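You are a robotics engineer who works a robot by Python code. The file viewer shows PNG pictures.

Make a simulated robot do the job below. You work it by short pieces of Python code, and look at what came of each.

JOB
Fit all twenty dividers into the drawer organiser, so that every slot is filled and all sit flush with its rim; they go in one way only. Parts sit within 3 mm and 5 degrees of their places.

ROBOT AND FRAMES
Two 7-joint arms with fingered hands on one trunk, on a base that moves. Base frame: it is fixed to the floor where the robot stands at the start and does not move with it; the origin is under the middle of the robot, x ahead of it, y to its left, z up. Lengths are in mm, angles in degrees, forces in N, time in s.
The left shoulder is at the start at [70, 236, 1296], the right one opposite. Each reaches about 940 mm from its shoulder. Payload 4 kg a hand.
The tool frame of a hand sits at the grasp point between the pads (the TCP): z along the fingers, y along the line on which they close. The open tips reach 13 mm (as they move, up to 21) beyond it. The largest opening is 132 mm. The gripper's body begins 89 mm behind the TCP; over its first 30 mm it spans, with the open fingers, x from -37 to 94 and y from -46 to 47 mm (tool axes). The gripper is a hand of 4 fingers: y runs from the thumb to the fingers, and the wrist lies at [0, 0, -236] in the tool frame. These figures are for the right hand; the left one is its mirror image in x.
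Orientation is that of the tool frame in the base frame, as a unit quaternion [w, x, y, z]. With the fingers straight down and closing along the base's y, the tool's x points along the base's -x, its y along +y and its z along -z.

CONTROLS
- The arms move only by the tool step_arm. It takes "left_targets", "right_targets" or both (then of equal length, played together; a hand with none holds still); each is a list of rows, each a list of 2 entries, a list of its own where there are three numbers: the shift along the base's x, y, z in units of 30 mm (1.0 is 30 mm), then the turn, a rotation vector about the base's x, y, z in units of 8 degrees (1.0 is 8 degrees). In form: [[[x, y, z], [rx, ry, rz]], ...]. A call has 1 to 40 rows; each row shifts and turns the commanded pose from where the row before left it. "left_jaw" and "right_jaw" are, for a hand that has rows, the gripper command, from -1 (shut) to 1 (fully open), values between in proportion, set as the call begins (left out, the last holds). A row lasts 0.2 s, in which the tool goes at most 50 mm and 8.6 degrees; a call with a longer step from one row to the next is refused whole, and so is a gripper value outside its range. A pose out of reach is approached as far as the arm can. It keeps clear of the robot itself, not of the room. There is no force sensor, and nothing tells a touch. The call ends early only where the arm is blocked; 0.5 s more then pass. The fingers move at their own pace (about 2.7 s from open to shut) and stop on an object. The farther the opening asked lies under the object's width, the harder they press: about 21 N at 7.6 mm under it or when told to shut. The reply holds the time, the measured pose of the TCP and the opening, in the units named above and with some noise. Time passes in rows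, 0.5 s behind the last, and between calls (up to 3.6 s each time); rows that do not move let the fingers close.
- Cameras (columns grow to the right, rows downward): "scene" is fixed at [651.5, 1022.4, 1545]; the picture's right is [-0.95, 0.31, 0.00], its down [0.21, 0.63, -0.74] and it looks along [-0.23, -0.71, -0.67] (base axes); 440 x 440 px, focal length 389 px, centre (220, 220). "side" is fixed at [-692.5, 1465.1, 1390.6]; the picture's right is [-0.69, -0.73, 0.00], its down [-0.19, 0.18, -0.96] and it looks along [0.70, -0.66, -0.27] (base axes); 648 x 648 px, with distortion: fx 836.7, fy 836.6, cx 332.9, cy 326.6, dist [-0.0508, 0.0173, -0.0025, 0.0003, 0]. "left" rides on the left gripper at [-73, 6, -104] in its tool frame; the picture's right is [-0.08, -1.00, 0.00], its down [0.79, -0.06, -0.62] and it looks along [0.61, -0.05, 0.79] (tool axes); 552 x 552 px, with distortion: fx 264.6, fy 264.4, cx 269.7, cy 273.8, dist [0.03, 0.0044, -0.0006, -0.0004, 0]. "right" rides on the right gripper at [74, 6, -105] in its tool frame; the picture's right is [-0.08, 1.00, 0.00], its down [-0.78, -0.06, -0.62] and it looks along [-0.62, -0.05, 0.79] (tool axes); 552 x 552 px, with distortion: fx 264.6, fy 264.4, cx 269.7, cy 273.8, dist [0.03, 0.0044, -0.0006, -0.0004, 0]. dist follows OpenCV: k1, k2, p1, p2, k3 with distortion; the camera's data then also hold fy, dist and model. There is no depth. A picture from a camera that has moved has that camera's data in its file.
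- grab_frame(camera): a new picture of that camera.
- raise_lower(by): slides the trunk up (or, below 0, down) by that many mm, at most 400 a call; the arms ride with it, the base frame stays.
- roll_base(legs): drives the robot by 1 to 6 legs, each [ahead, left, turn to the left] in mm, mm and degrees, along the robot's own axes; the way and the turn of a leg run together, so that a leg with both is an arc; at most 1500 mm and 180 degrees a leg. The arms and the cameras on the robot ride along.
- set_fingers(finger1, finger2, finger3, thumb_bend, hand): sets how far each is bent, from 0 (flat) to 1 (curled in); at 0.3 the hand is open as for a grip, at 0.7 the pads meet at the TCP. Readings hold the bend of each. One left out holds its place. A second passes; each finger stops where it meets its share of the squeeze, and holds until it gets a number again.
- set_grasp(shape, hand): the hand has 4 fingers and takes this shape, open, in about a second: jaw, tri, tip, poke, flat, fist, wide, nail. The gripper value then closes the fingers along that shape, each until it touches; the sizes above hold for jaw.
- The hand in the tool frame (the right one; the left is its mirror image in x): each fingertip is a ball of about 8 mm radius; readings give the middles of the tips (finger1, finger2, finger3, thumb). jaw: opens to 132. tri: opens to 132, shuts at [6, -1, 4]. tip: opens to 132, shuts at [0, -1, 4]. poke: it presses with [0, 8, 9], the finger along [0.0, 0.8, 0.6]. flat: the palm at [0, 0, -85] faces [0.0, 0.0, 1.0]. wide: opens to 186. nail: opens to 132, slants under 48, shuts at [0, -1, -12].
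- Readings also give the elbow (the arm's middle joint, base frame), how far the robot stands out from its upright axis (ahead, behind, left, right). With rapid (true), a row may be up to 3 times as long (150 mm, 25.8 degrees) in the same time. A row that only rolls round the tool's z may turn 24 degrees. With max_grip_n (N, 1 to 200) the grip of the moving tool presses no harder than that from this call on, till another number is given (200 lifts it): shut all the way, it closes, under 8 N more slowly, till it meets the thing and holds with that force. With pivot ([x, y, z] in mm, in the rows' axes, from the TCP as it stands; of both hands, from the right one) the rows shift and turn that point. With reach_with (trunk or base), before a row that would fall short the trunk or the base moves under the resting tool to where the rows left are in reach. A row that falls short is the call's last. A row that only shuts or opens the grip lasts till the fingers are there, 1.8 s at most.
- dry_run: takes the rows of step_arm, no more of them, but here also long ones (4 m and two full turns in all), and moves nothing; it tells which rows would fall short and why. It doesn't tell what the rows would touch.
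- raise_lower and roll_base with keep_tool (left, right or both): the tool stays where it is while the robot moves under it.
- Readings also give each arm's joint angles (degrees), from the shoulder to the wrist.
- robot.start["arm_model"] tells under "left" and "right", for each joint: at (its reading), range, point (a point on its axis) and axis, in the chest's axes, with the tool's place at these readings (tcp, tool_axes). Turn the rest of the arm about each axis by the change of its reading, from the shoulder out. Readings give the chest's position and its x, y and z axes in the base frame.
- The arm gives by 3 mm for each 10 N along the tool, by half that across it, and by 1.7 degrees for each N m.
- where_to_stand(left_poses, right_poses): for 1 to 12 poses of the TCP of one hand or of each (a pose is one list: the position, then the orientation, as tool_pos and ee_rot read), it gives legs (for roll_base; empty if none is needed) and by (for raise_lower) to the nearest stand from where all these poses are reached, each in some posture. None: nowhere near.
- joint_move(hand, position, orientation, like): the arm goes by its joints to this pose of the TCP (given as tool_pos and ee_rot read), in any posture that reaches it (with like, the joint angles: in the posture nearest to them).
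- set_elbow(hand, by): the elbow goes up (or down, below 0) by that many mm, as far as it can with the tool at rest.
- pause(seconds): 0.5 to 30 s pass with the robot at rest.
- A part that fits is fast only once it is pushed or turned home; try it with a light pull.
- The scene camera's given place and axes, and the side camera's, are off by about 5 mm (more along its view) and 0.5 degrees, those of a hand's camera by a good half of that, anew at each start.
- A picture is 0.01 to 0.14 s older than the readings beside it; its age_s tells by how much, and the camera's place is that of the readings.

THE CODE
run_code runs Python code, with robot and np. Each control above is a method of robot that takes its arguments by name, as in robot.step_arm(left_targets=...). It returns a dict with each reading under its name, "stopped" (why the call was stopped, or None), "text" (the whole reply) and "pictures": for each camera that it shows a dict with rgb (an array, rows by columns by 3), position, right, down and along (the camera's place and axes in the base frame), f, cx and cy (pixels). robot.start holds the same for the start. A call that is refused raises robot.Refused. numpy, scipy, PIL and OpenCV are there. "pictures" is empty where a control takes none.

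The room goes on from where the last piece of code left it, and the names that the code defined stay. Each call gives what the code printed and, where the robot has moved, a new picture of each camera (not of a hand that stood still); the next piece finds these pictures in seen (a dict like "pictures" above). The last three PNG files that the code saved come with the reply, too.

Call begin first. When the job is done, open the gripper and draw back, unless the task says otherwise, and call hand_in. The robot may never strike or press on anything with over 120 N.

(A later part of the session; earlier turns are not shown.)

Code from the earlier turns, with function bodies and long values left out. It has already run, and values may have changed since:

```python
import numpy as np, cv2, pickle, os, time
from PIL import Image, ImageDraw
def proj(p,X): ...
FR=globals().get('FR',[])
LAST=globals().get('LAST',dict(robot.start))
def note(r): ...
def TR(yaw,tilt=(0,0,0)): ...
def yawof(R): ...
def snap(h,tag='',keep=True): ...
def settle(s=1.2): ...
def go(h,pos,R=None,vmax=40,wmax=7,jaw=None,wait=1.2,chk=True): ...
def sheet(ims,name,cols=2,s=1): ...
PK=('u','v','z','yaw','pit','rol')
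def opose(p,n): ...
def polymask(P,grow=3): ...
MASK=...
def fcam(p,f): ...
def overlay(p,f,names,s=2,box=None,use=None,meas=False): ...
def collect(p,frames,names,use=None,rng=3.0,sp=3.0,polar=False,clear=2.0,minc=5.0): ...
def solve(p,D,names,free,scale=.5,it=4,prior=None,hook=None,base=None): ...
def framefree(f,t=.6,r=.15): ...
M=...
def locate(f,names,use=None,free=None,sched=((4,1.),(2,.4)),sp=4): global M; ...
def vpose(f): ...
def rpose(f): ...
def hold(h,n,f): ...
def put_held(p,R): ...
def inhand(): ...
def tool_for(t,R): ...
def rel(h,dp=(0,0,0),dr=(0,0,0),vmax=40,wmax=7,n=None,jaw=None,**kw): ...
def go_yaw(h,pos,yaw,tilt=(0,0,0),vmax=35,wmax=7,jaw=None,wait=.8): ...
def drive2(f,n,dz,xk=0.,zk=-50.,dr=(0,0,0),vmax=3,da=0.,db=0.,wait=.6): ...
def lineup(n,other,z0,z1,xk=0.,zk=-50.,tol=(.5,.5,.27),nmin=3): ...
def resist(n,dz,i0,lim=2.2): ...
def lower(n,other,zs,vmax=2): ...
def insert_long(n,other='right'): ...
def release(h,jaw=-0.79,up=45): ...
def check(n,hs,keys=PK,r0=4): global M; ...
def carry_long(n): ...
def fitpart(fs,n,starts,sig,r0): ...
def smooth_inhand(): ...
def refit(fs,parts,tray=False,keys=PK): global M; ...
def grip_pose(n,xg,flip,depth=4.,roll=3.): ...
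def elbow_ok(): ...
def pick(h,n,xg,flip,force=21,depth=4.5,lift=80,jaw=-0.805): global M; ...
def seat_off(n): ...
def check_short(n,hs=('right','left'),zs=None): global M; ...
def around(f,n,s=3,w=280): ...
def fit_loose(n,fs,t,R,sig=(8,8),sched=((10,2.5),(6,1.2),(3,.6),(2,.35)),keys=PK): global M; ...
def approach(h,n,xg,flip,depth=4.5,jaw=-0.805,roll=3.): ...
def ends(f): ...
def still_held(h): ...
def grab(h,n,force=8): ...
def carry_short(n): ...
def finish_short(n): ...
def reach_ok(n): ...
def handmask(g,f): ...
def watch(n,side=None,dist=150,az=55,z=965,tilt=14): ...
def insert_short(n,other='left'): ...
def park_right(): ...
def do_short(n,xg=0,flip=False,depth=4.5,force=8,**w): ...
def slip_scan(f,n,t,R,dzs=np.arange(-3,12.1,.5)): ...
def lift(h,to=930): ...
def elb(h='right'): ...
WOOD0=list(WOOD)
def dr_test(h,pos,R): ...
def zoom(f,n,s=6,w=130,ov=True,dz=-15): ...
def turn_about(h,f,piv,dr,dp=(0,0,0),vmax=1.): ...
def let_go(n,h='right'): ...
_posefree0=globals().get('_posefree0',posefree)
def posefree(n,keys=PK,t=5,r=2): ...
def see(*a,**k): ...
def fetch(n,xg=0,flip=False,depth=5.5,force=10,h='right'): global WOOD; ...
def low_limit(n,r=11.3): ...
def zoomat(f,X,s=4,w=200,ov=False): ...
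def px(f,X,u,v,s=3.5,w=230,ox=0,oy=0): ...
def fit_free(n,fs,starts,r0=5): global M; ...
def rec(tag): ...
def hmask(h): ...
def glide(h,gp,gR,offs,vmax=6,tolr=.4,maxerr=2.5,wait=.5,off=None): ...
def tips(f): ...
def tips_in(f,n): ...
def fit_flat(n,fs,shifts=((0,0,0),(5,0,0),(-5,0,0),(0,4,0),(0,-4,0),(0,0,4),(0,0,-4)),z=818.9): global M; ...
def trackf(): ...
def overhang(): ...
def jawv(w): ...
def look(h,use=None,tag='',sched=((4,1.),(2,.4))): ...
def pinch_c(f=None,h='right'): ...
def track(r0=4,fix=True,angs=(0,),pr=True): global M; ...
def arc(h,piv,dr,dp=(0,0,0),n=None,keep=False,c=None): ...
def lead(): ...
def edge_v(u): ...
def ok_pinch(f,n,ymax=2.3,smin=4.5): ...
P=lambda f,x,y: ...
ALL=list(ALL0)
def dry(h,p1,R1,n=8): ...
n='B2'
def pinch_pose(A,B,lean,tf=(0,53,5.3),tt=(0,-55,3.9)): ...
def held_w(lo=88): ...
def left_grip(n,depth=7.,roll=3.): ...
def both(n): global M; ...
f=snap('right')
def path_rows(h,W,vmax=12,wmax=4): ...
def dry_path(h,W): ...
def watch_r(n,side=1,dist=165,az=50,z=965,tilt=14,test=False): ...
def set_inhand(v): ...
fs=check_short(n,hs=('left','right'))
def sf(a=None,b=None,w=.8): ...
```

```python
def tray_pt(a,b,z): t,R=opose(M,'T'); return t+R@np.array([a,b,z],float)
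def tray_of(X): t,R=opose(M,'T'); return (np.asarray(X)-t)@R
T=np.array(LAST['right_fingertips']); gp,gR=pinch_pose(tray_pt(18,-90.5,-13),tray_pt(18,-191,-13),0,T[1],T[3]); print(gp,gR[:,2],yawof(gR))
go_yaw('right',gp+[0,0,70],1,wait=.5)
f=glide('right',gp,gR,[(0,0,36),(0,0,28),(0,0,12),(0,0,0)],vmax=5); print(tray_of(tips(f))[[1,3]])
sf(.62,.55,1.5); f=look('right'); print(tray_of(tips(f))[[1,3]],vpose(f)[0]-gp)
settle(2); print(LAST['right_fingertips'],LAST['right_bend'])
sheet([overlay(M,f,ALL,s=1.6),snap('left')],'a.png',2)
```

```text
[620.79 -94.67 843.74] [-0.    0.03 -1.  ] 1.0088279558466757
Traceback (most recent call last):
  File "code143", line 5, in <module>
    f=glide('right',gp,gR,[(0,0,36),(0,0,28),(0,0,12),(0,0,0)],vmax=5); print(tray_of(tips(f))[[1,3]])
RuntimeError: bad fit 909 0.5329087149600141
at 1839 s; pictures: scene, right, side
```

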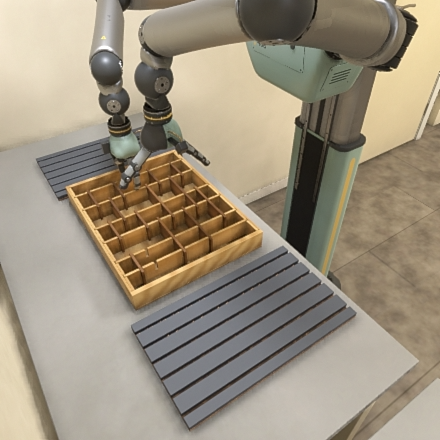

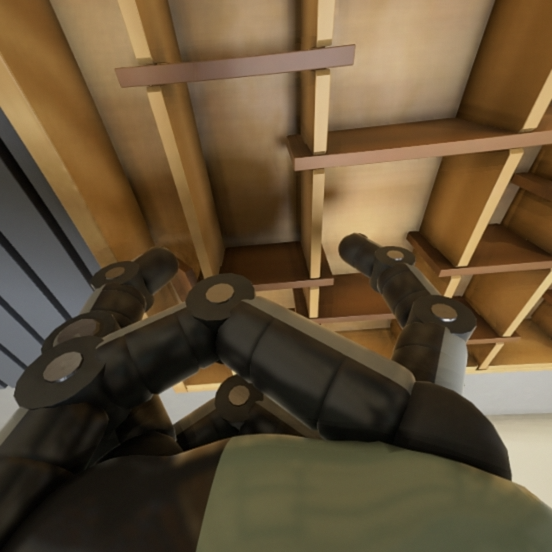

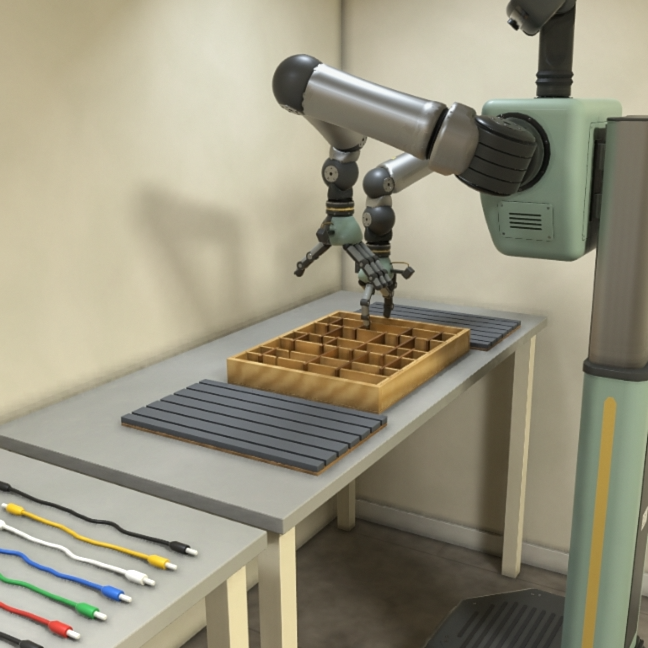

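```python
f=FR[-1]; print(vpose(f)[0]-rpose(f)[0],vpose(f)[0]-gp,tray_of(tips(f))[[1,3]])
for x in FR[-4:]: print(x['inf']['n'],x['inf']['med'],vpose(x)[0]-rpose(x)[0])
overlay(M,f,ALL,s=2.4,box=(0,0,552,400)).save('b.png')
```

```text
[-0.51 -0.24 -0.46] [ 0.48 -0.83 36.62] [[  18.05  -91.32   23.55]
 [  18.86 -191.87   23.73]]
Traceback (most recent call last):
  File "code144", line 2, in <module>
    for x in FR[-4:]: print(x['inf']['n'],x['inf']['med'],vpose(x)[0]-rpose(x)[0])
                            ~^^^^^^^
KeyError: 'inf'
at 1839 s; pictures: none, as the robot has not moved
```

```python
overlay(M,f,ALL,s=2.4,box=(0,0,552,400)).save('b.png')
```

```text
at 1839 s; pictures: b.png
```

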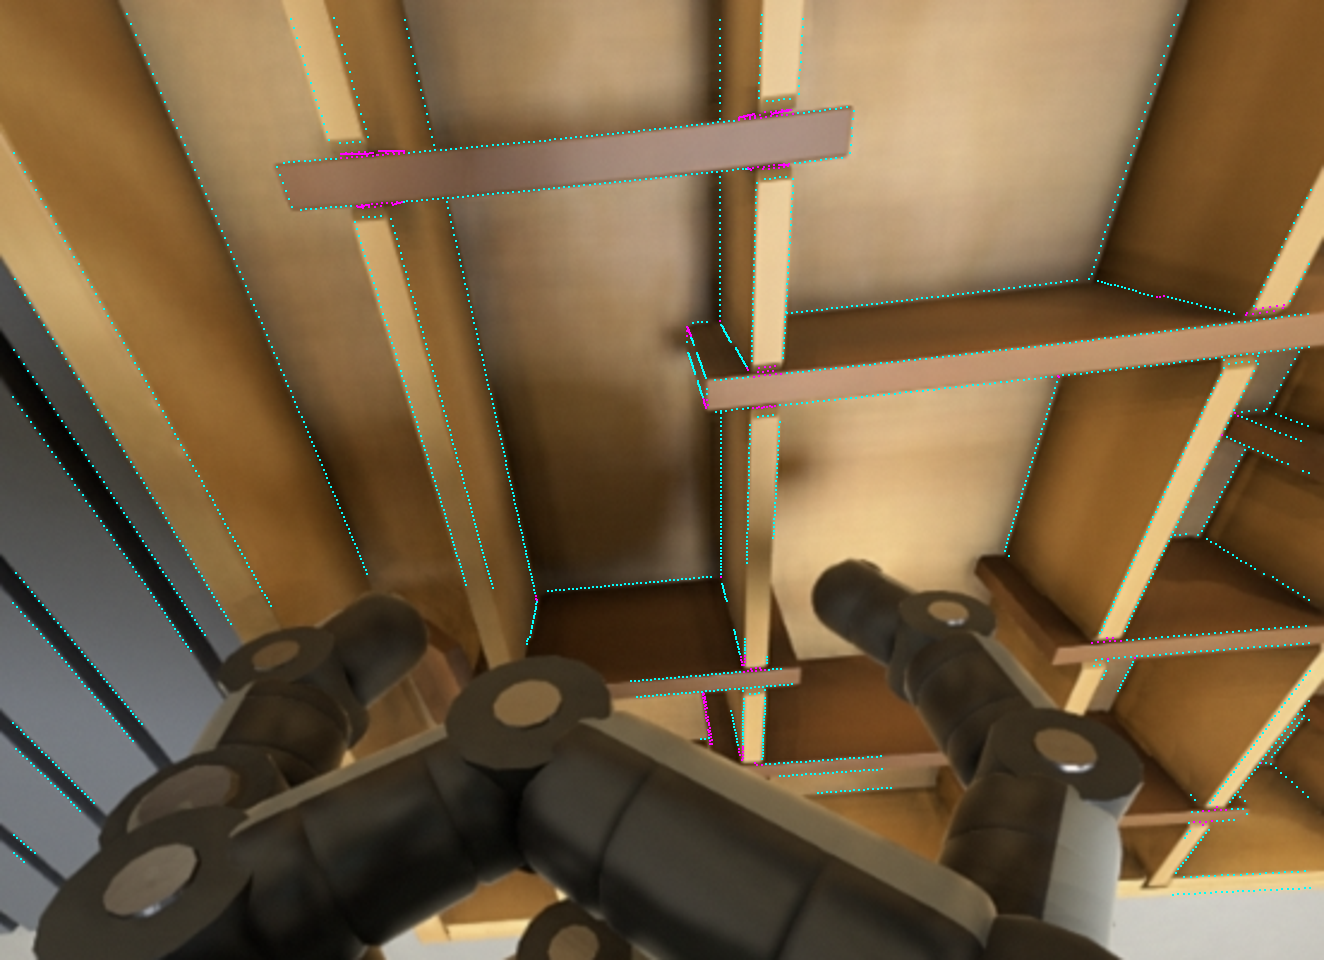

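View /workdir/runs/start0/b.png

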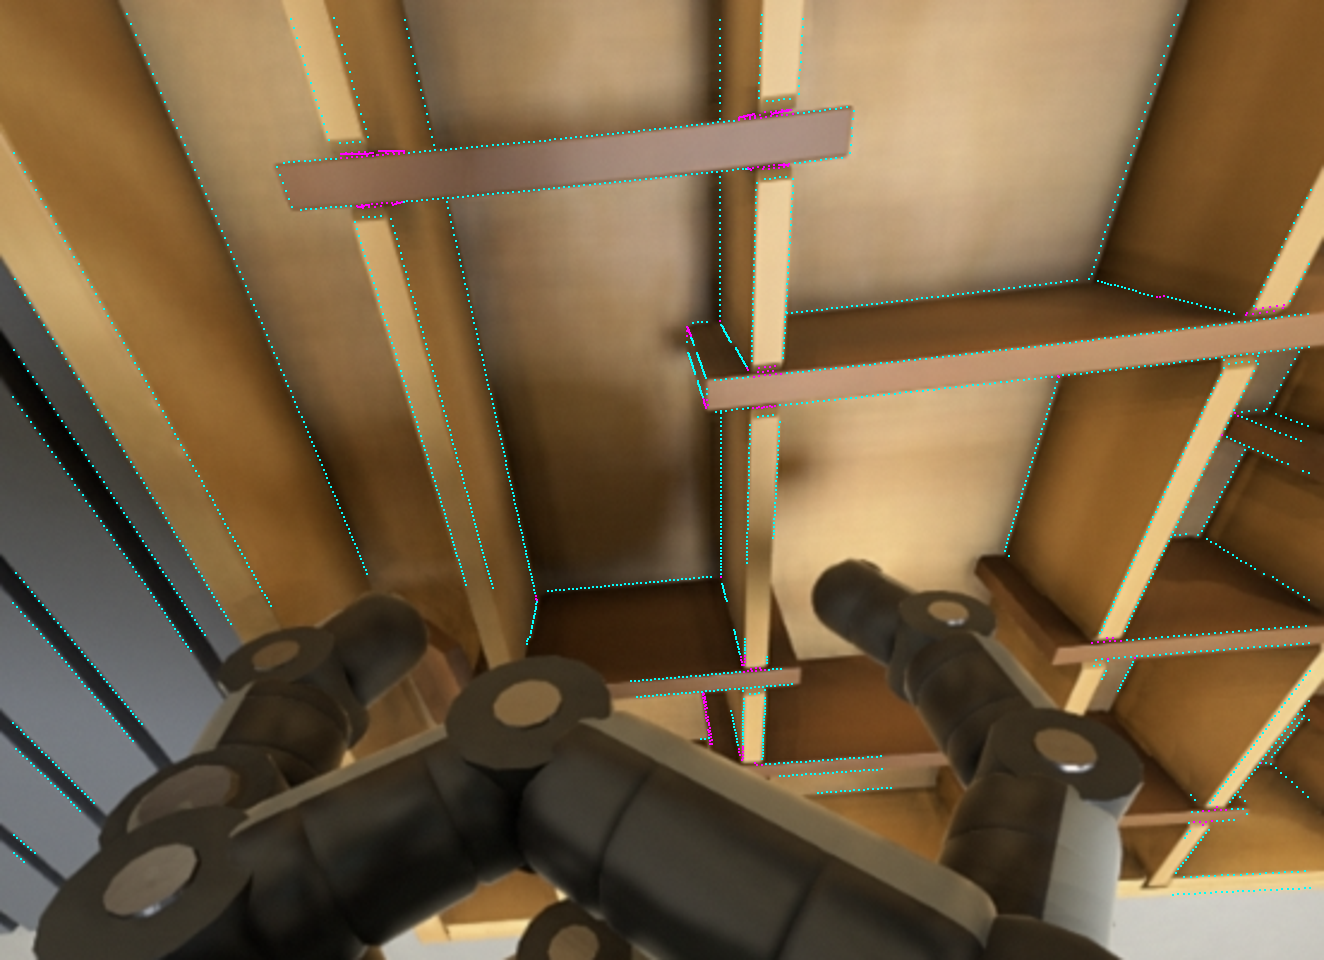

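```python
src=open('lib20.py').read().replace("f['inf']['med']>.4 ","f['inf']['med']>.85 "); open('lib20.py','w').write(src); exec(src)
f=glide('right',gp,gR,[(0,0,28),(0,0,14),(0,0,0)],vmax=5); print(tray_of(tips(f))[[1,3]],LAST['right_fingertips'])
sf(.62,.55,1.5); f=look('right'); print(tray_of(tips(f))[[1,3]],vpose(f)[0]-gp)
settle(2); print(LAST['right_fingertips'],LAST['right_bend'])
sheet([overlay(M,f,ALL,s=1.6),Image.fromarray(snap('left')['rgb']).resize((883,883))],'a.png',2)
```

```text
at [ 0.29 -0.16 -0.14] [ 0.02 -0.09 -0.18] fit 722 0.57
[[  17.82  -90.64  -13.13]
 [  18.71 -191.2   -13.17]] [[22.1, -39.0, -98.5], [0.1, 43.4, 4.1], [-23.2, -40.1, -102.2], [-1.1, -57.1, 0.9]]
0.62 0.55 bend [1.0, 0.52, 1.0, 0.36] finger [ 0.4 37.6  4.9] thumb [  0.  -50.    2.8] gap 87.6
[[  17.52  -96.93  -14.19]
 [  17.58 -184.56  -14.41]] [ 0.26 -0.66 -0.01]
[[22.1, -39.0, -98.5], [0.4, 37.6, 4.9], [-23.2, -40.1, -102.2], [0.0, -50.0, 2.8]] [1.0, 0.52, 1.0, 0.36]
at 1848 s; pictures: scene, right, side, a.png
```

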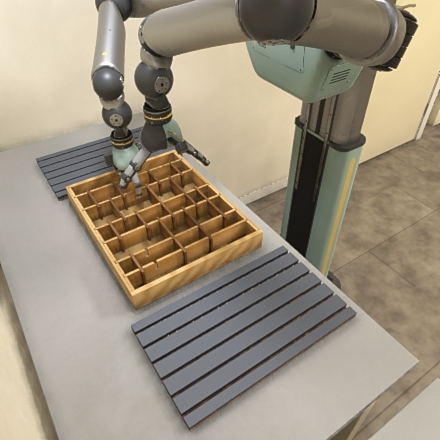

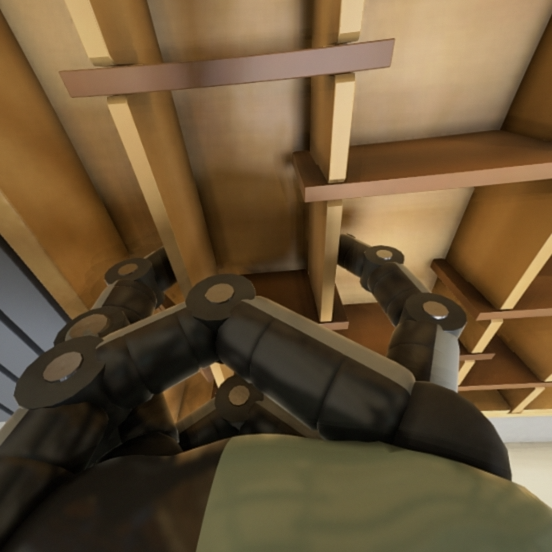

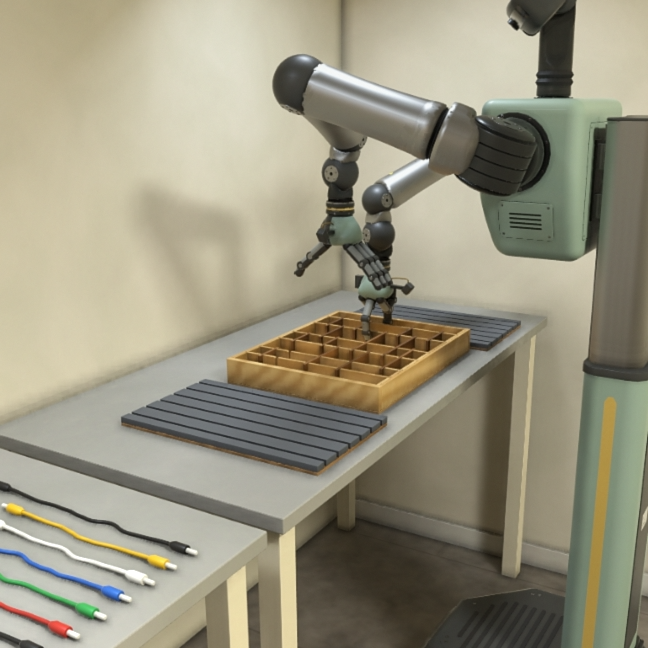

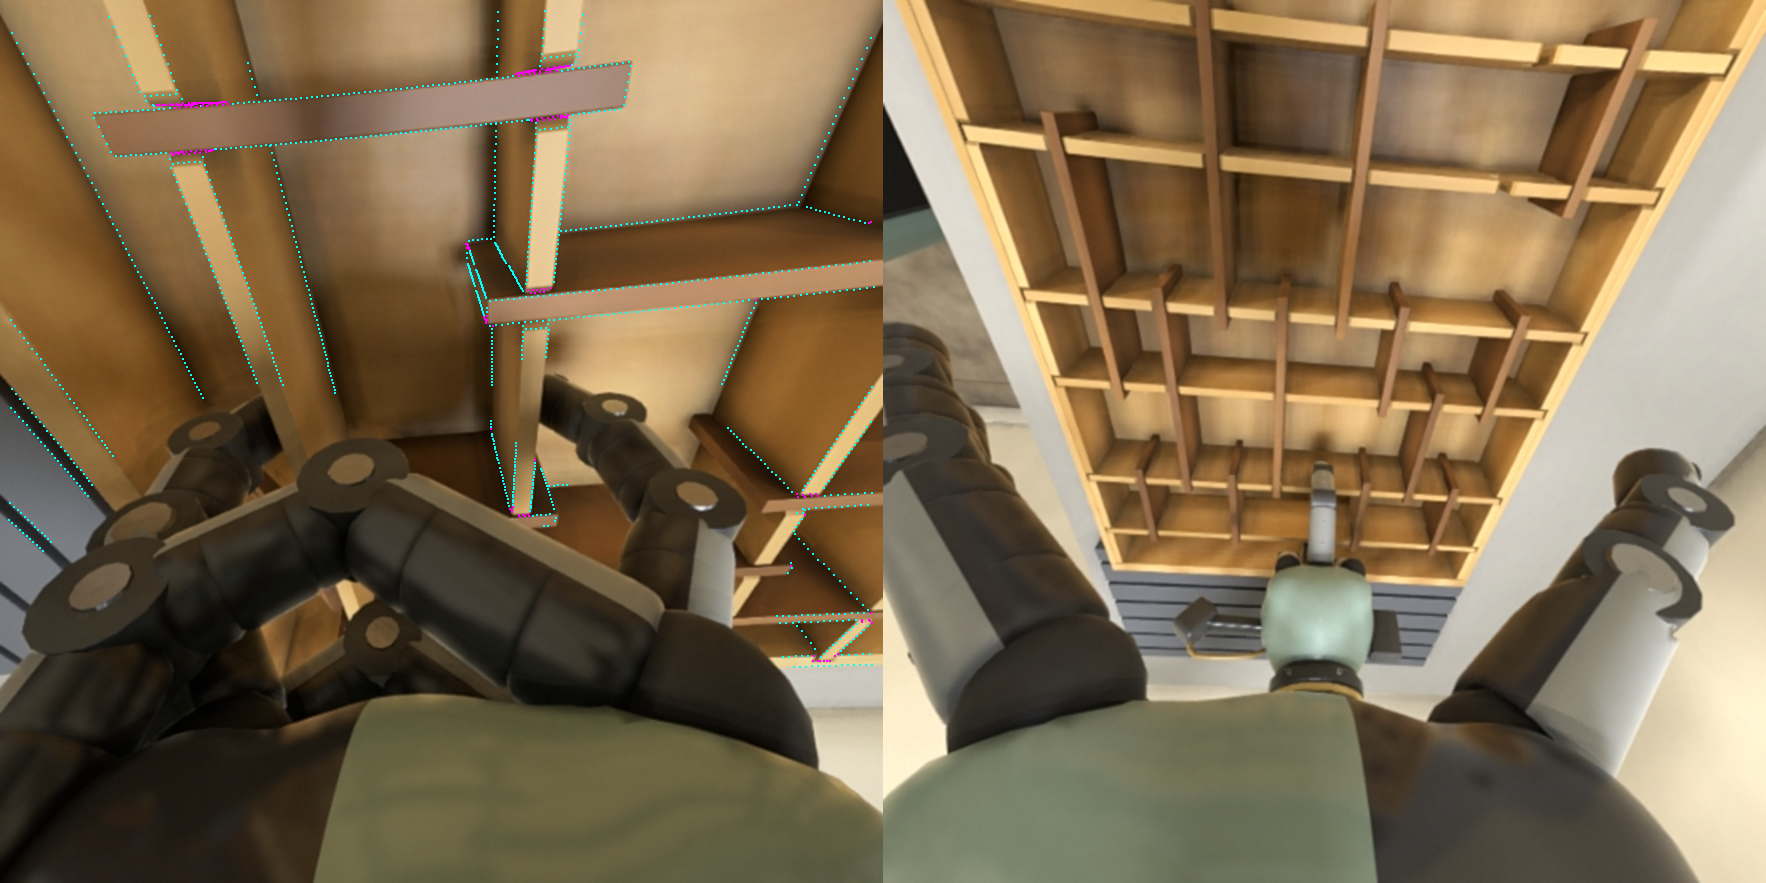

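```python
sf(.48,.37,1.); sf(.48,.37,.5)
T=np.array(LAST['right_fingertips'])
if T[1,1]-T[3,1]<94: raise RuntimeError('not open')
rel('right',(0,0,25),vmax=4); rel('right',(0,0,45),vmax=15)
n='C3'; WOOD=[k for k in WOOD0 if k!=n]+['RR']
go_yaw('right',[690,-165,905],95,wait=.6); f1=look('right')
print(dry_path('left',[([640,-10,965],TR(100,(-12,0,0)))])[:200])
go_yaw('left',[640,-10,965],100,tilt=(-12,0,0),wait=.6); g=snap('left'); g['mask']=hmask('left')|handmask(g,f1); locate(g,ALL,use=WOOD)
fit_free(n,[f1,g]+[x for x in FR if x['cam']=='right' and x['rd']['clock']>1485 and x['rd']['clock']<1501 and 'inf' in x],[opose(M,n)],r0=3)
sheet([overlay(M,f1,ALL,s=1.6),overlay(M,g,ALL,s=1.6)],'a.png',2)
```

```text
0.48 0.37 bend [1.0, 0.48, 1.0, 0.36] finger [ 0.4 44.   4.2] thumb [ -0.4 -56.2   1.2] gap 100.2
0.48 0.37 bend [1.0, 0.48, 1.0, 0.36] finger [ 0.4 44.   4.2] thumb [ -0.4 -56.2   1.2] gap 100.2
every row is in reach
left fingertips at the last pose, as now bent (base frame): [[521.0, 137.0, 973.0], [530.0, 116.0, 978.0], [540.0, 96.0, 982.0], [716.0, 202.0, 975.0]]
   [ 686.5 -145.7  843.5    5.4   -0.2  -41.5] 421 [(112, 0.23), (7, 0.47), (96, 0.16), (155, 0.33), (92, 0.38), (194, 0.27), (192, 0.21)]
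at 1860 s; pictures: scene, right, left, side, a.png
```

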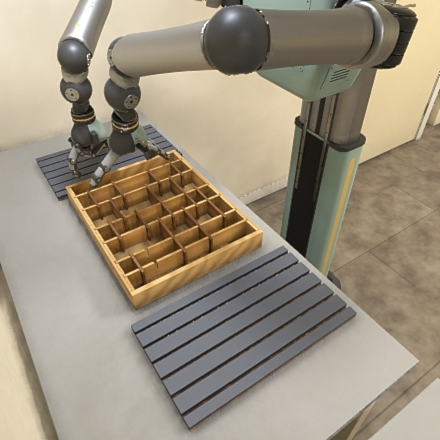

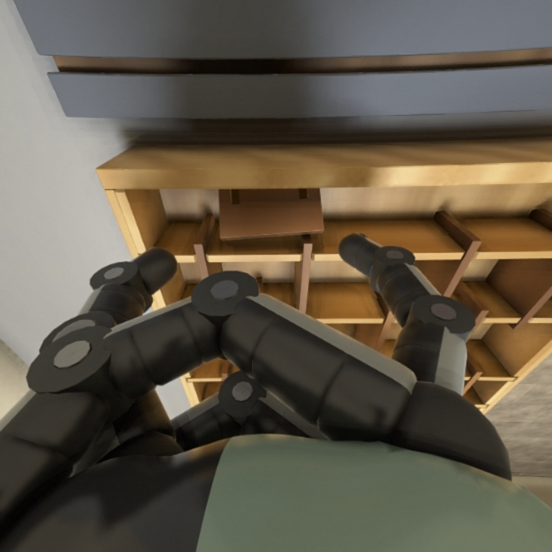

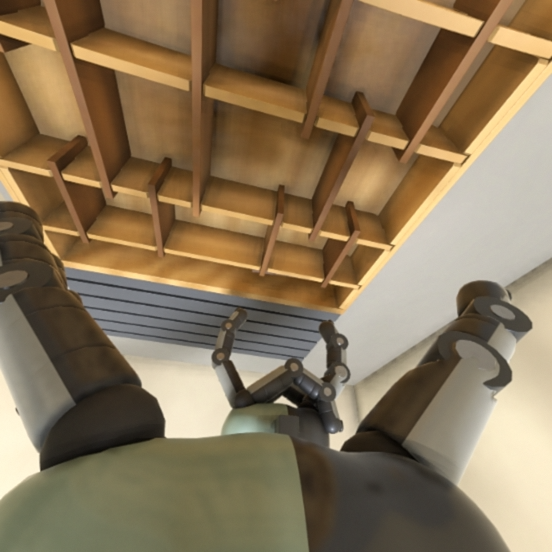

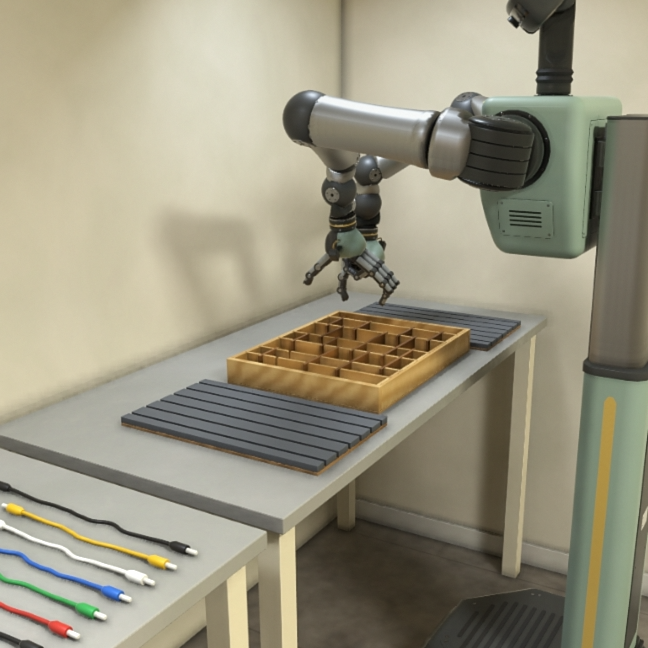

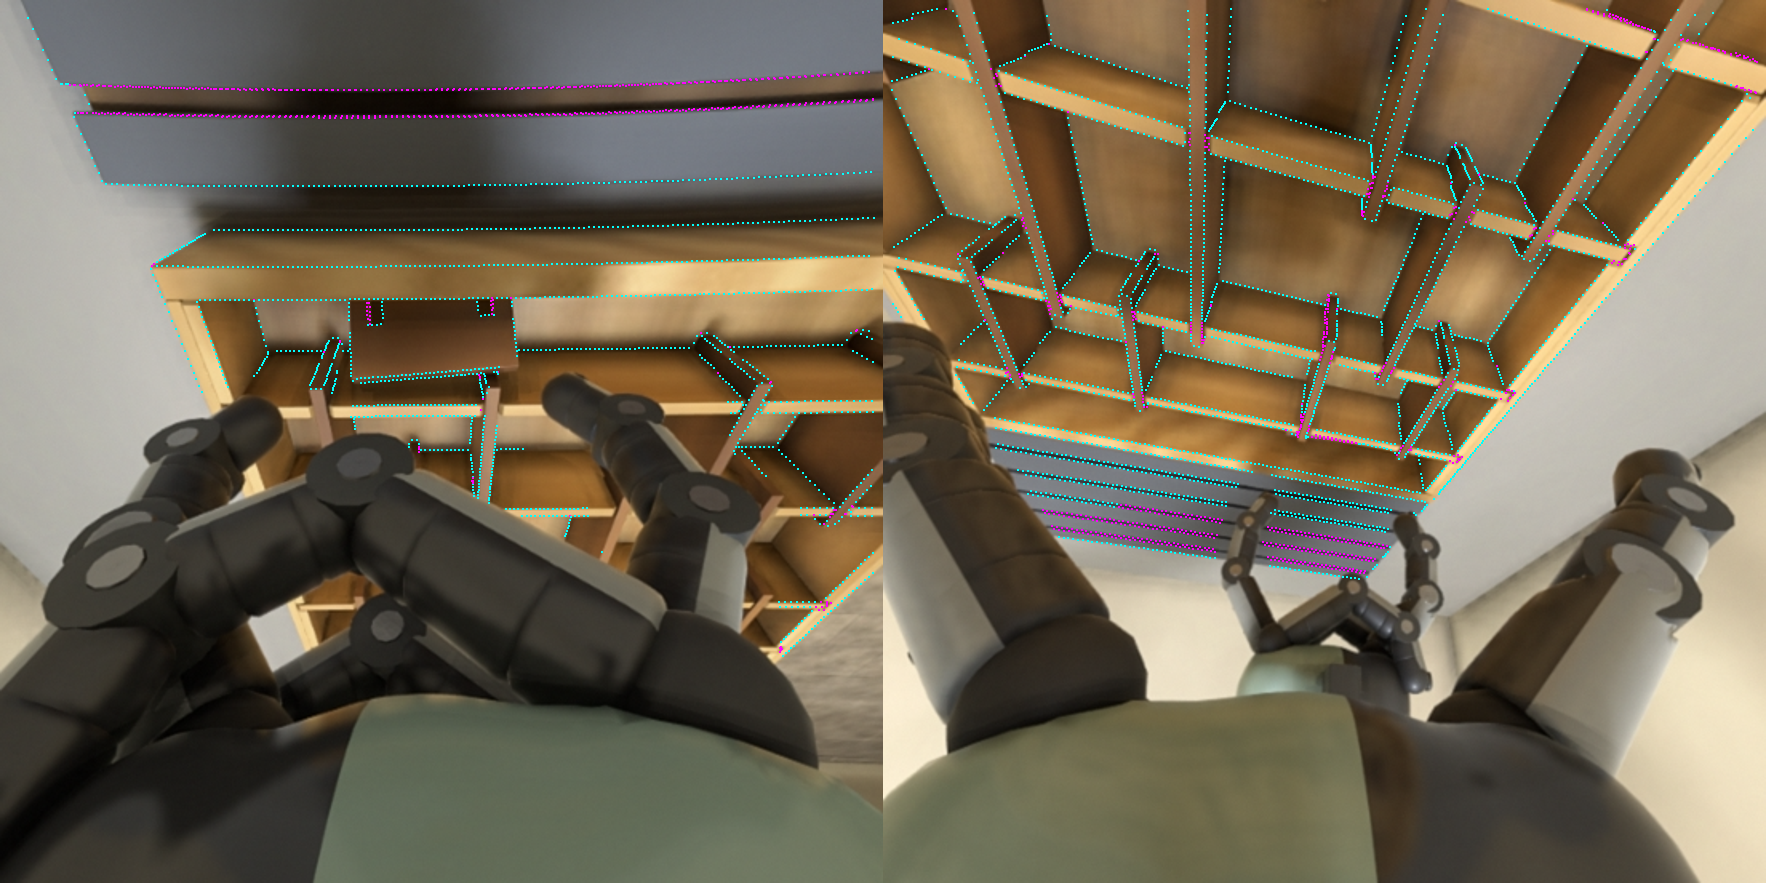

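```python
t,R=opose(M,n); A=t+R@[-43.6,0,-25.5]; B=t+R@[44.5,0,-26]; print(tray_of(A),tray_of(B))
gp,gR=pinch_pose(A,B,-2,(0,37.8,4.8),(0,-50.3,2.3)); print(gp,gR[:,2],yawof(gR))
WOOD=WOOD0+['RR']
f=glide('right',gp,gR,[(0,0,52),(0,0,46),(0,0,36)],vmax=5); print(tray_of(tips(f))[[1,3]])
f=glide('right',gp,gR,[(0,0,24),(0,0,12)],vmax=3); print(tray_of(tips(f))[[1,3]],LAST['right_fingertips'])
if np.abs(vpose(f)[0]-gp-[0,0,12]).max()>1.8: raise RuntimeError('off')
f=glide('right',gp,gR,[(0,0,0)],vmax=3); print(tray_of(tips(f))[[1,3]],tips_in(f,n)[[1,3]],LAST['right_fingertips'])
g=snap('left'); g['mask']=hmask('left')|handmask(g,f); locate(g,ALL,use=WOOD)
sheet([overlay(M,f,ALL,s=1.6),zoom(g,n,4,220,False)],'a.png',2)
```

```text
[  40.24 -206.33  -29.71] [ 128.1  -199.86  -29.83]
[ 682.57 -163.29  827.99] [-0.03  0.03 -1.  ] 95.27815305084424
 at [-0.1  -0.84 36.14] [-0.07 -0.03 -0.35] fit 782 0.34
[[  33.95 -207.79    7.17]
 [ 133.92 -200.24    7.27]]
 at [-0.32 -0.24 12.43] [-0.05 -0.03 -0.33] fit 851 0.39
[[  33.74 -207.2   -16.54]
 [ 133.71 -199.61  -16.44]] [[23.1, -42.4, -95.4], [0.4, 44.0, 4.2], [-23.1, -42.9, -99.5], [-0.4, -56.2, 1.2]]
 at [ 0.84 -0.13 -0.04] [-0.05 -0.01 -0.31] fit 867 0.38
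[[  34.91 -207.12  -28.99]
 [ 134.86 -199.5   -28.92]] [[-48.97  -0.77 -25.2 ]
 [ 51.27  -0.71 -25.45]] [[23.1, -42.4, -95.4], [0.4, 44.0, 4.2], [-23.1, -42.9, -99.5], [-0.4, -56.2, 1.2]]
at 1870 s; pictures: scene, right, side, a.png
```

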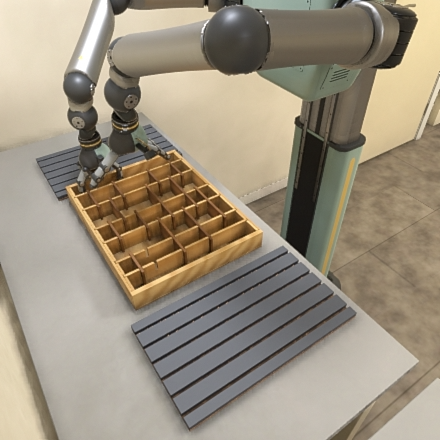

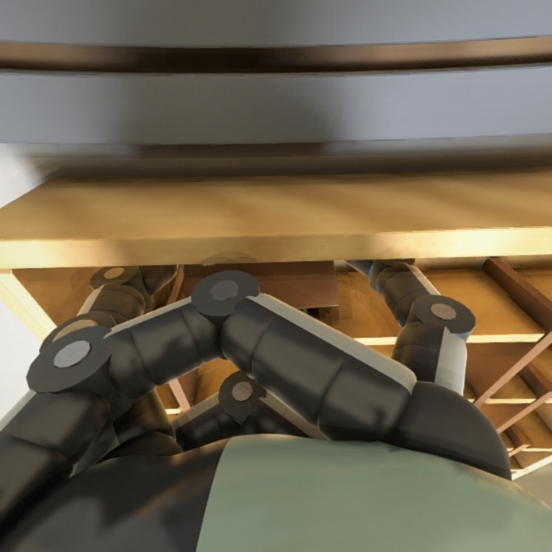

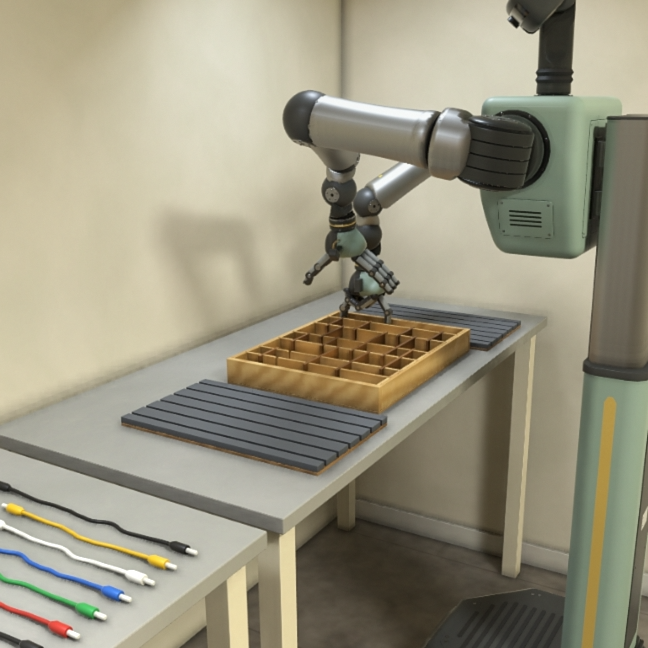

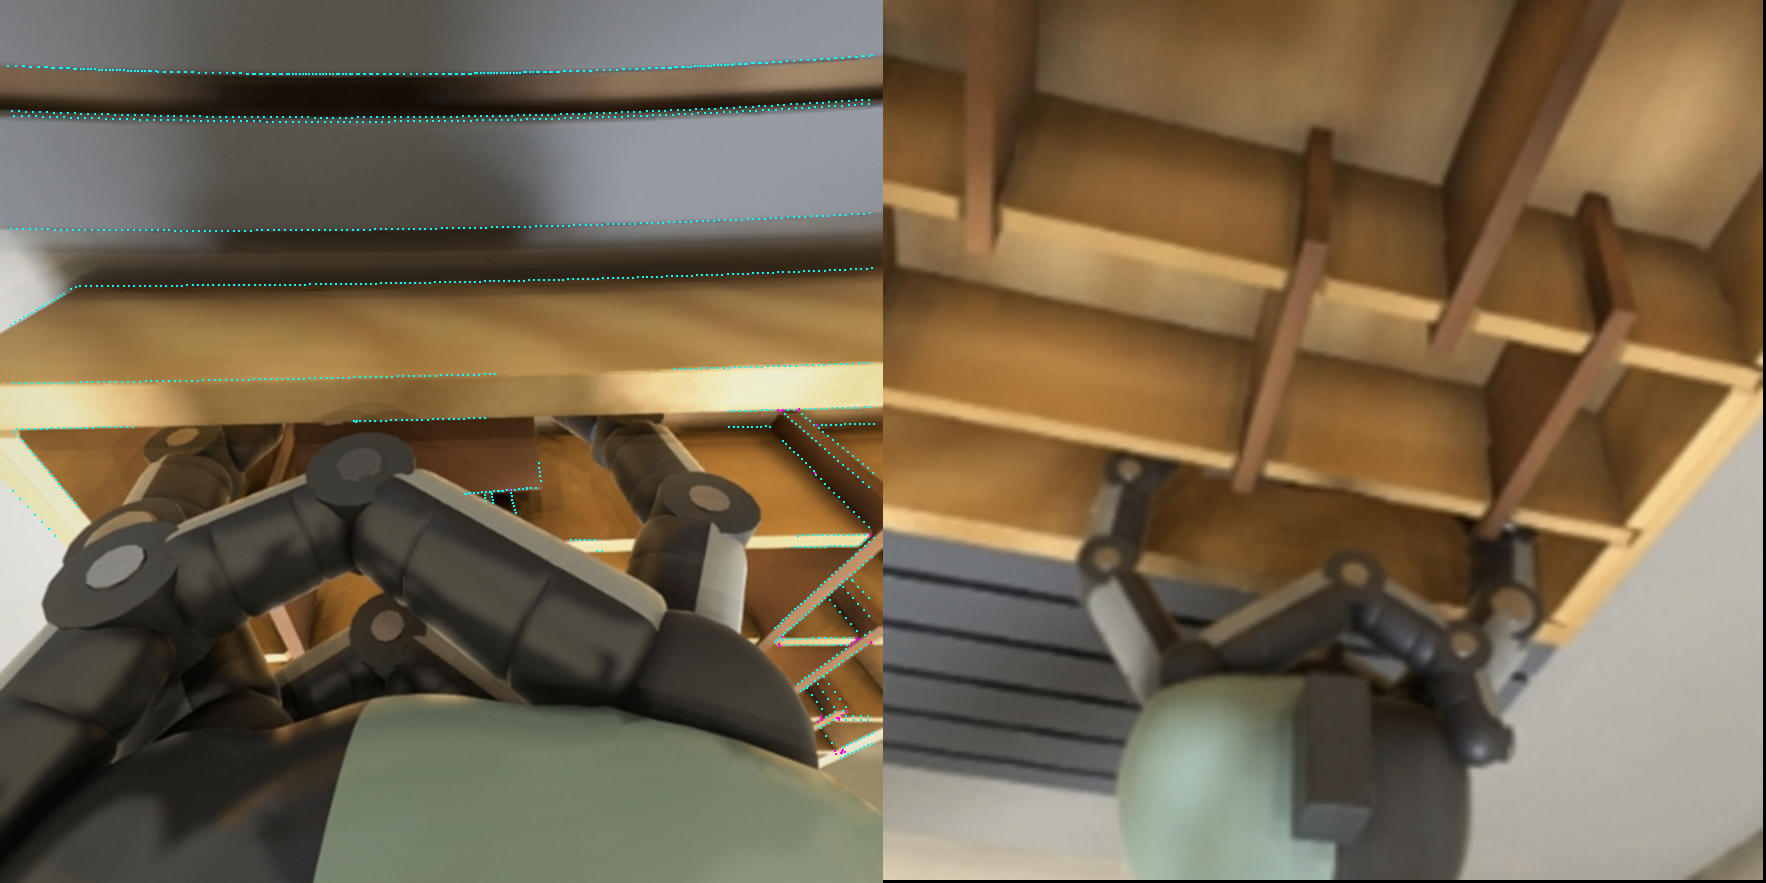

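```python
sf(.62,.55,1.5); f=look('right'); print(tips_in(f,n)[[1,3]],vpose(f)[0]-gp)
hold('right',n,f); overlay(M,f,ALL,s=2.2,box=(80,180,480,400)).save('a.png')
```

```text
0.62 0.55 bend [1.0, 0.5, 1.0, 0.36] finger [ 0.3 40.5  6.1] thumb [ -0.2 -48.3   3. ] gap 88.8
[[-45.24   0.42 -26.33]
 [ 43.62  -0.08 -26.31]] [ 1.13 -0.11  0.38]
at 1873 s; pictures: scene, side, a.png
```

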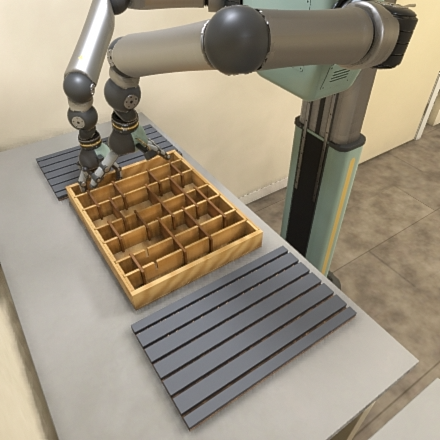

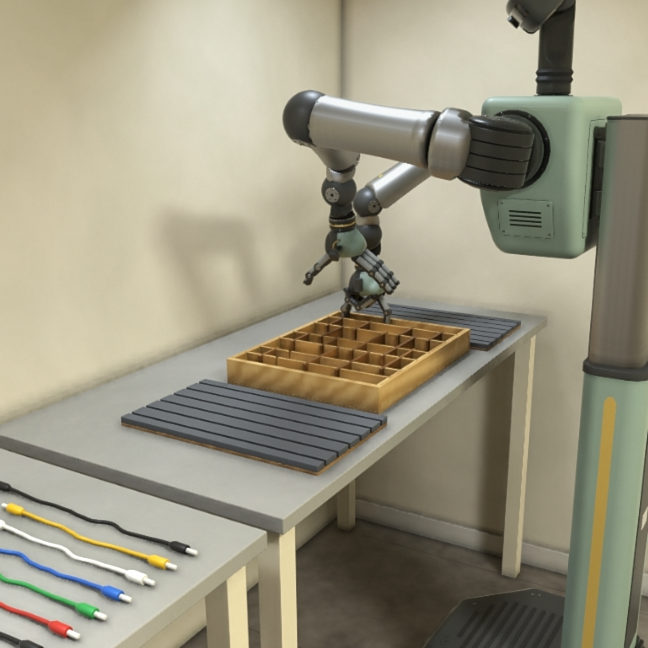

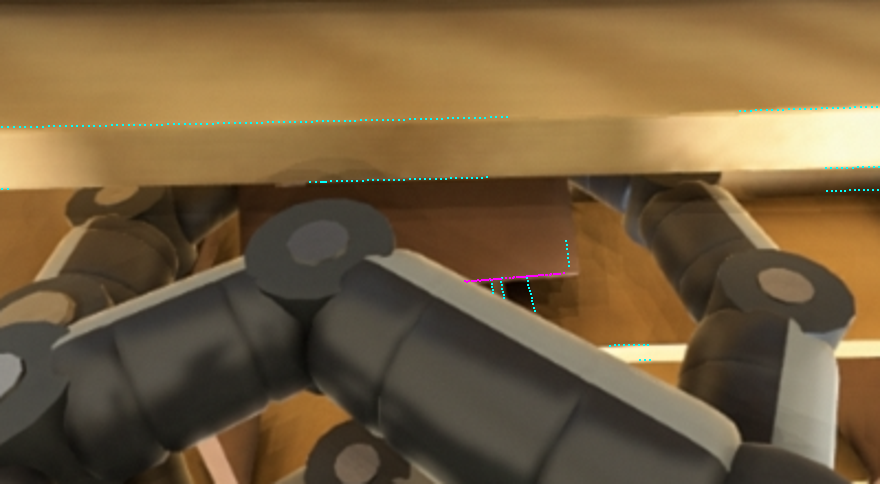

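```python
def gap(): T=np.array(LAST['right_fingertips']); return T[1,1]-T[3,1]
def held_p():
    if not 84<gap()<92: raise RuntimeError('gap %.1f'%gap())
WOOD=[k for k in WOOD0 if k!=n]+['RR']
ax=opose(M,n)[1][:,0]
arc('right',pinch_c(f),ax*7,dp=(0,0,6),n=6); held_p()
rel('right',(0,0,20),vmax=3); held_p(); rel('right',(0,0,40),vmax=6); held_p()
rel('right',(-40,-140,0),vmax=16); settle(.6); held_p()
f=track(r0=5,angs=(0,-5,5)); print(gap(),inhand())
overlay(M,f,ALL,s=1.6).save('a.png')
```

```text
[ 642.7 -288.7  910.5    5.2    0.   -35. ] 122 [(147, 0.1)]
   [ 642.7 -287.   909.2    2.8   -2.1  -40. ] 48 [(113, 0.47)]
   [ 642.7 -290.8  911.6    4.8   -0.6  -31.2] 81 [(110, 0.12)]
   tips on part [[-44.1, 0.7, -26.9], [45.2, -0.5, -27.0]] pinch [ 644.7 -304.   888.3] width 86.7 roll -35.0
89.3 [-18.46  -1.54 -14.55  35.69  32.95  85.73]
at 1881 s; pictures: scene, right, side, a.png
```

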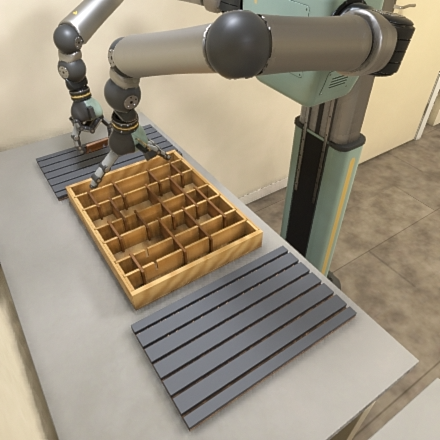

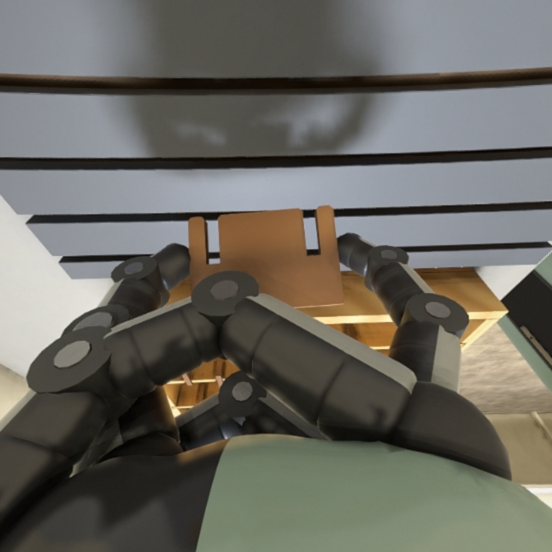

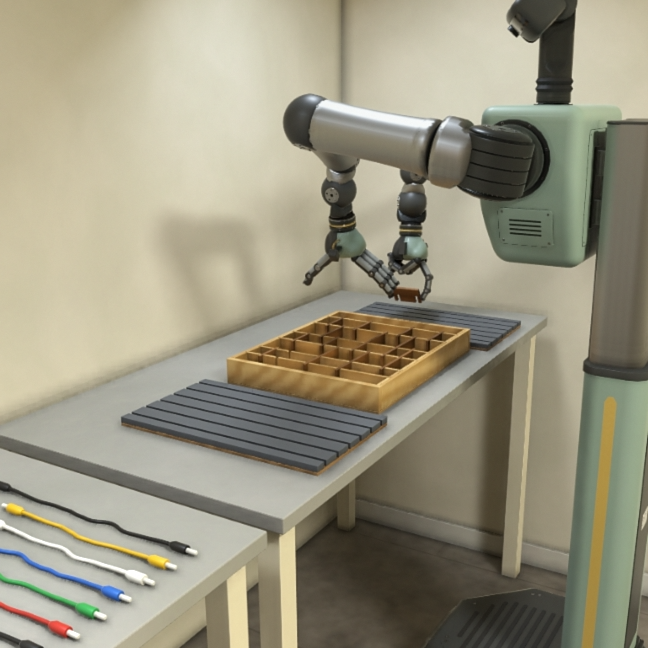

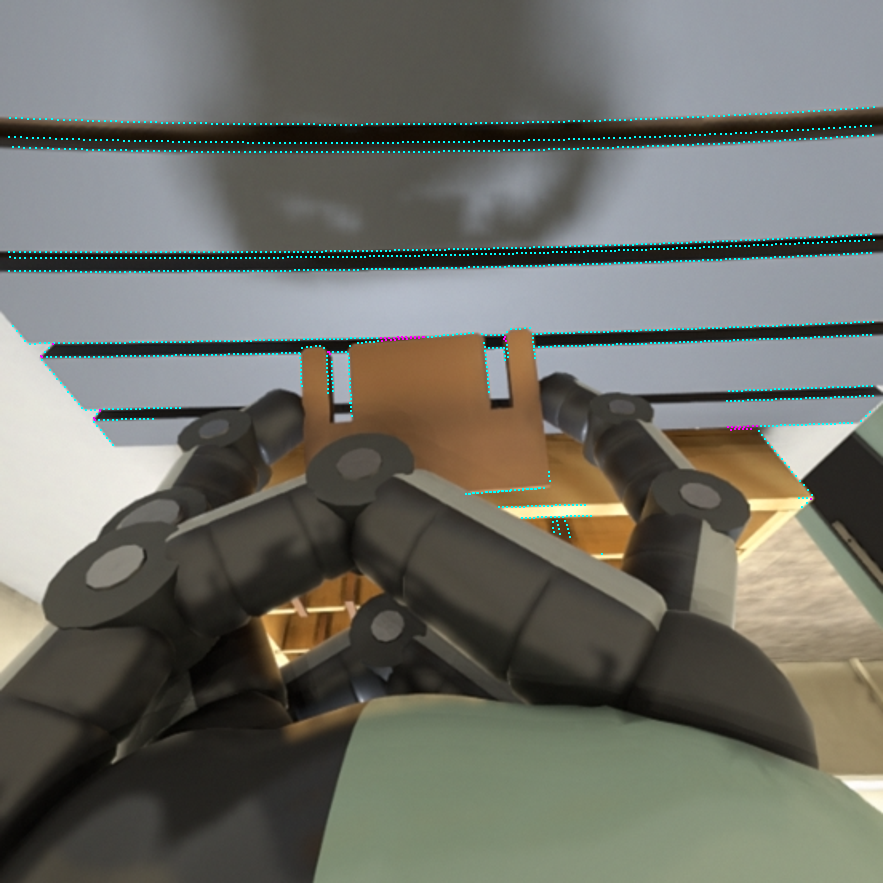

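```python
MASK['right_pincer']=polymask([[(0,400),(28,365),(50,335),(85,305),(110,265),(140,252),(175,242),(190,248),(190,283),(172,296),(165,325),(190,308),(192,288),(215,271),(245,272),(260,290),(395,367),(400,335),(410,315),(385,285),(362,268),(338,255),(340,236),(355,232),(408,245),(412,275),(468,305),(465,340),(462,385),(500,420),(515,470),(552,520),(552,552),(0,552)]],grow=2)
def groove(z,a=-40.,k=4):
    t,R=opose(M,'RR'); return t+R@np.array([a,(k-2.5)*M['gp'],0])+[0,0,z+50.1],R      # z: height of the bottom edge over the rack top
def gerr(pr=True):
    t,R=opose(M,n); t0,R0=groove(0); P=np.array([[-36.8,0,-50.1],[36.8,0,-50.1],[-36.8,0,0],[36.8,0,0]]); E=(P@R.T+t-t0)@R0-P
    if pr: print('   bottom',E[0].round(1),E[1].round(1),'top',E[2].round(1),E[3].round(1))
    return E
pt,Rt=tool_for(*groove(22)); print(pt,Rt[:,2]); txt=dry_path('right',[(pt+[0,0,15],Rt),(pt-[0,0,32],Rt)]); print(txt[:300])
if 'every row' not in txt: raise RuntimeError
go('right',pt+[0,0,10],Rt,vmax=10,wmax=3,wait=0); held_p(); go('right',pt,Rt,vmax=5,wait=.5); held_p()
lp=([510,-120,950],TR(108,(-16,-4,0))); txt=dry_path('left',[lp]); print(txt[:300])
if 'every row' not in txt: raise RuntimeError
go('left',*lp,vmax=25,wait=.6)
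def both2(r0=4):
    global M
    f=snap('right','gr'); g=snap('left','gr'); f['mask']=hmask('right'); put_held(*rpose(f)); st=[k for k in WOOD if k!=n]
    g['mask']=hmask('left')|pincer_mask(g,f)
    for x in(f,g): x['inf']=locate(x,ALL,use=st,sched=((3,1.),(2,.4)))
    put_held(*vpose(f)); fre=_posefree0(n,PK,1.5,1.5); base={k:M[k] for k in fre}
    D=collect(M,[f,g],ALL,use=[n],rng=r0,sp=2.,clear=1.5); M,i3=solve(M,D,ALL,fre,1.,3,base=base)
    for x in(f,g): fre.update(framefree(x,1,.15)); base.update({k:0 for k in framefree(x)})
    for rng,sc in((2.5,.5),(2,.35)):
        D=collect(M,[f,g],ALL,use=[n],rng=rng,sp=2.,clear=1.5); D+=collect(M,[f,g],ALL,use=st,rng=2,sp=3.5); M,i3=solve(M,D,ALL,fre,sc,2,base=base)
    hold('right',n,f); print(' fit',[(len(S['r']),round(float(np.median(np.abs(S['r']))),2)) for S in D],'sd',np.array([i3['sd'][n+'.'+k] for k in PK]),'tips',tips_in(f,n)[[1,3]].round(1).tolist(),[(vpose(x)[0]-rpose(x)[0]).round(1).tolist() for x in(f,g)]); gerr()
    return f,g
def pincer_mask(g,f):
    p,R=rpose(f); c=fcam(M,g); m=np.zeros(g['rgb'].shape[:2],np.uint8); T=np.array(f['rd']['right_fingertips'])
    for a,b,r in((T[1],(0,53,-12),9),((0,53,-12),(0,56,-45),11),((0,56,-45),(0,33,-90),12),(T[3],(0,-59,-16),10),((0,-59,-16),(0,-65,-47),13),((0,-65,-47),(0,-33,-90),15),((-23,33,-90),(-23,-12,-52),12),((-23,-12,-52),(-23,-42,-75),12),((0,0,-125),(0,0,-240),50)):
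        for w in np.linspace(0,1,10):
            X=p+R@(np.array(a)*(1-w)+np.array(b)*w); d=X-c['position']; z=d@c['along']
            if z>30: cv2.circle(m,tuple(int(round(v)) for v in proj(c,X)),int(round(r*c['f']/z+1)),1,-1)
    return m>0
f,g=both2()
sheet([overlay(M,f,ALL,s=1.6),zoom(g,n,5.5,160,True)],'a.png',2)
```

```text
[ 559.51 -284.89  864.84] [-0.04  0.69 -0.72]
every row is in reach
right fingertips at the last pose, as now bent (base frame): [[680.0, -196.0, 885.0], [575.0, -138.0, 830.0], [673.0, -167.0, 920.0], [659.0, -113.0, 830.0]]
every row is in reach
left fingertips at the last pose, as now bent (base frame): [[426.0, -21.0, 956.0], [438.0, -39.0, 962.0], [450.0, -58.0, 969.0], [609.0, 73.0, 962.0]]
 fit [(231, 0.14), (109, 0.15), (1011, 0.2), (1901, 0.21)] sd [0.27 0.37 0.18 0.48 0.19 0.77] tips [[-44.1, 1.0, -27.0], [45.2, -0.6, -27.2]] [[0.3, -0.7, -0.2], [0.2, -0.3, -0.9]]
   bottom [-0.  -1.2 22. ] [-0.  -1.  22.2] top [-0.1 -1.5 22. ] [-0.1 -1.3 22.2]
at 1889 s; pictures: scene, right, left, side, a.png
```

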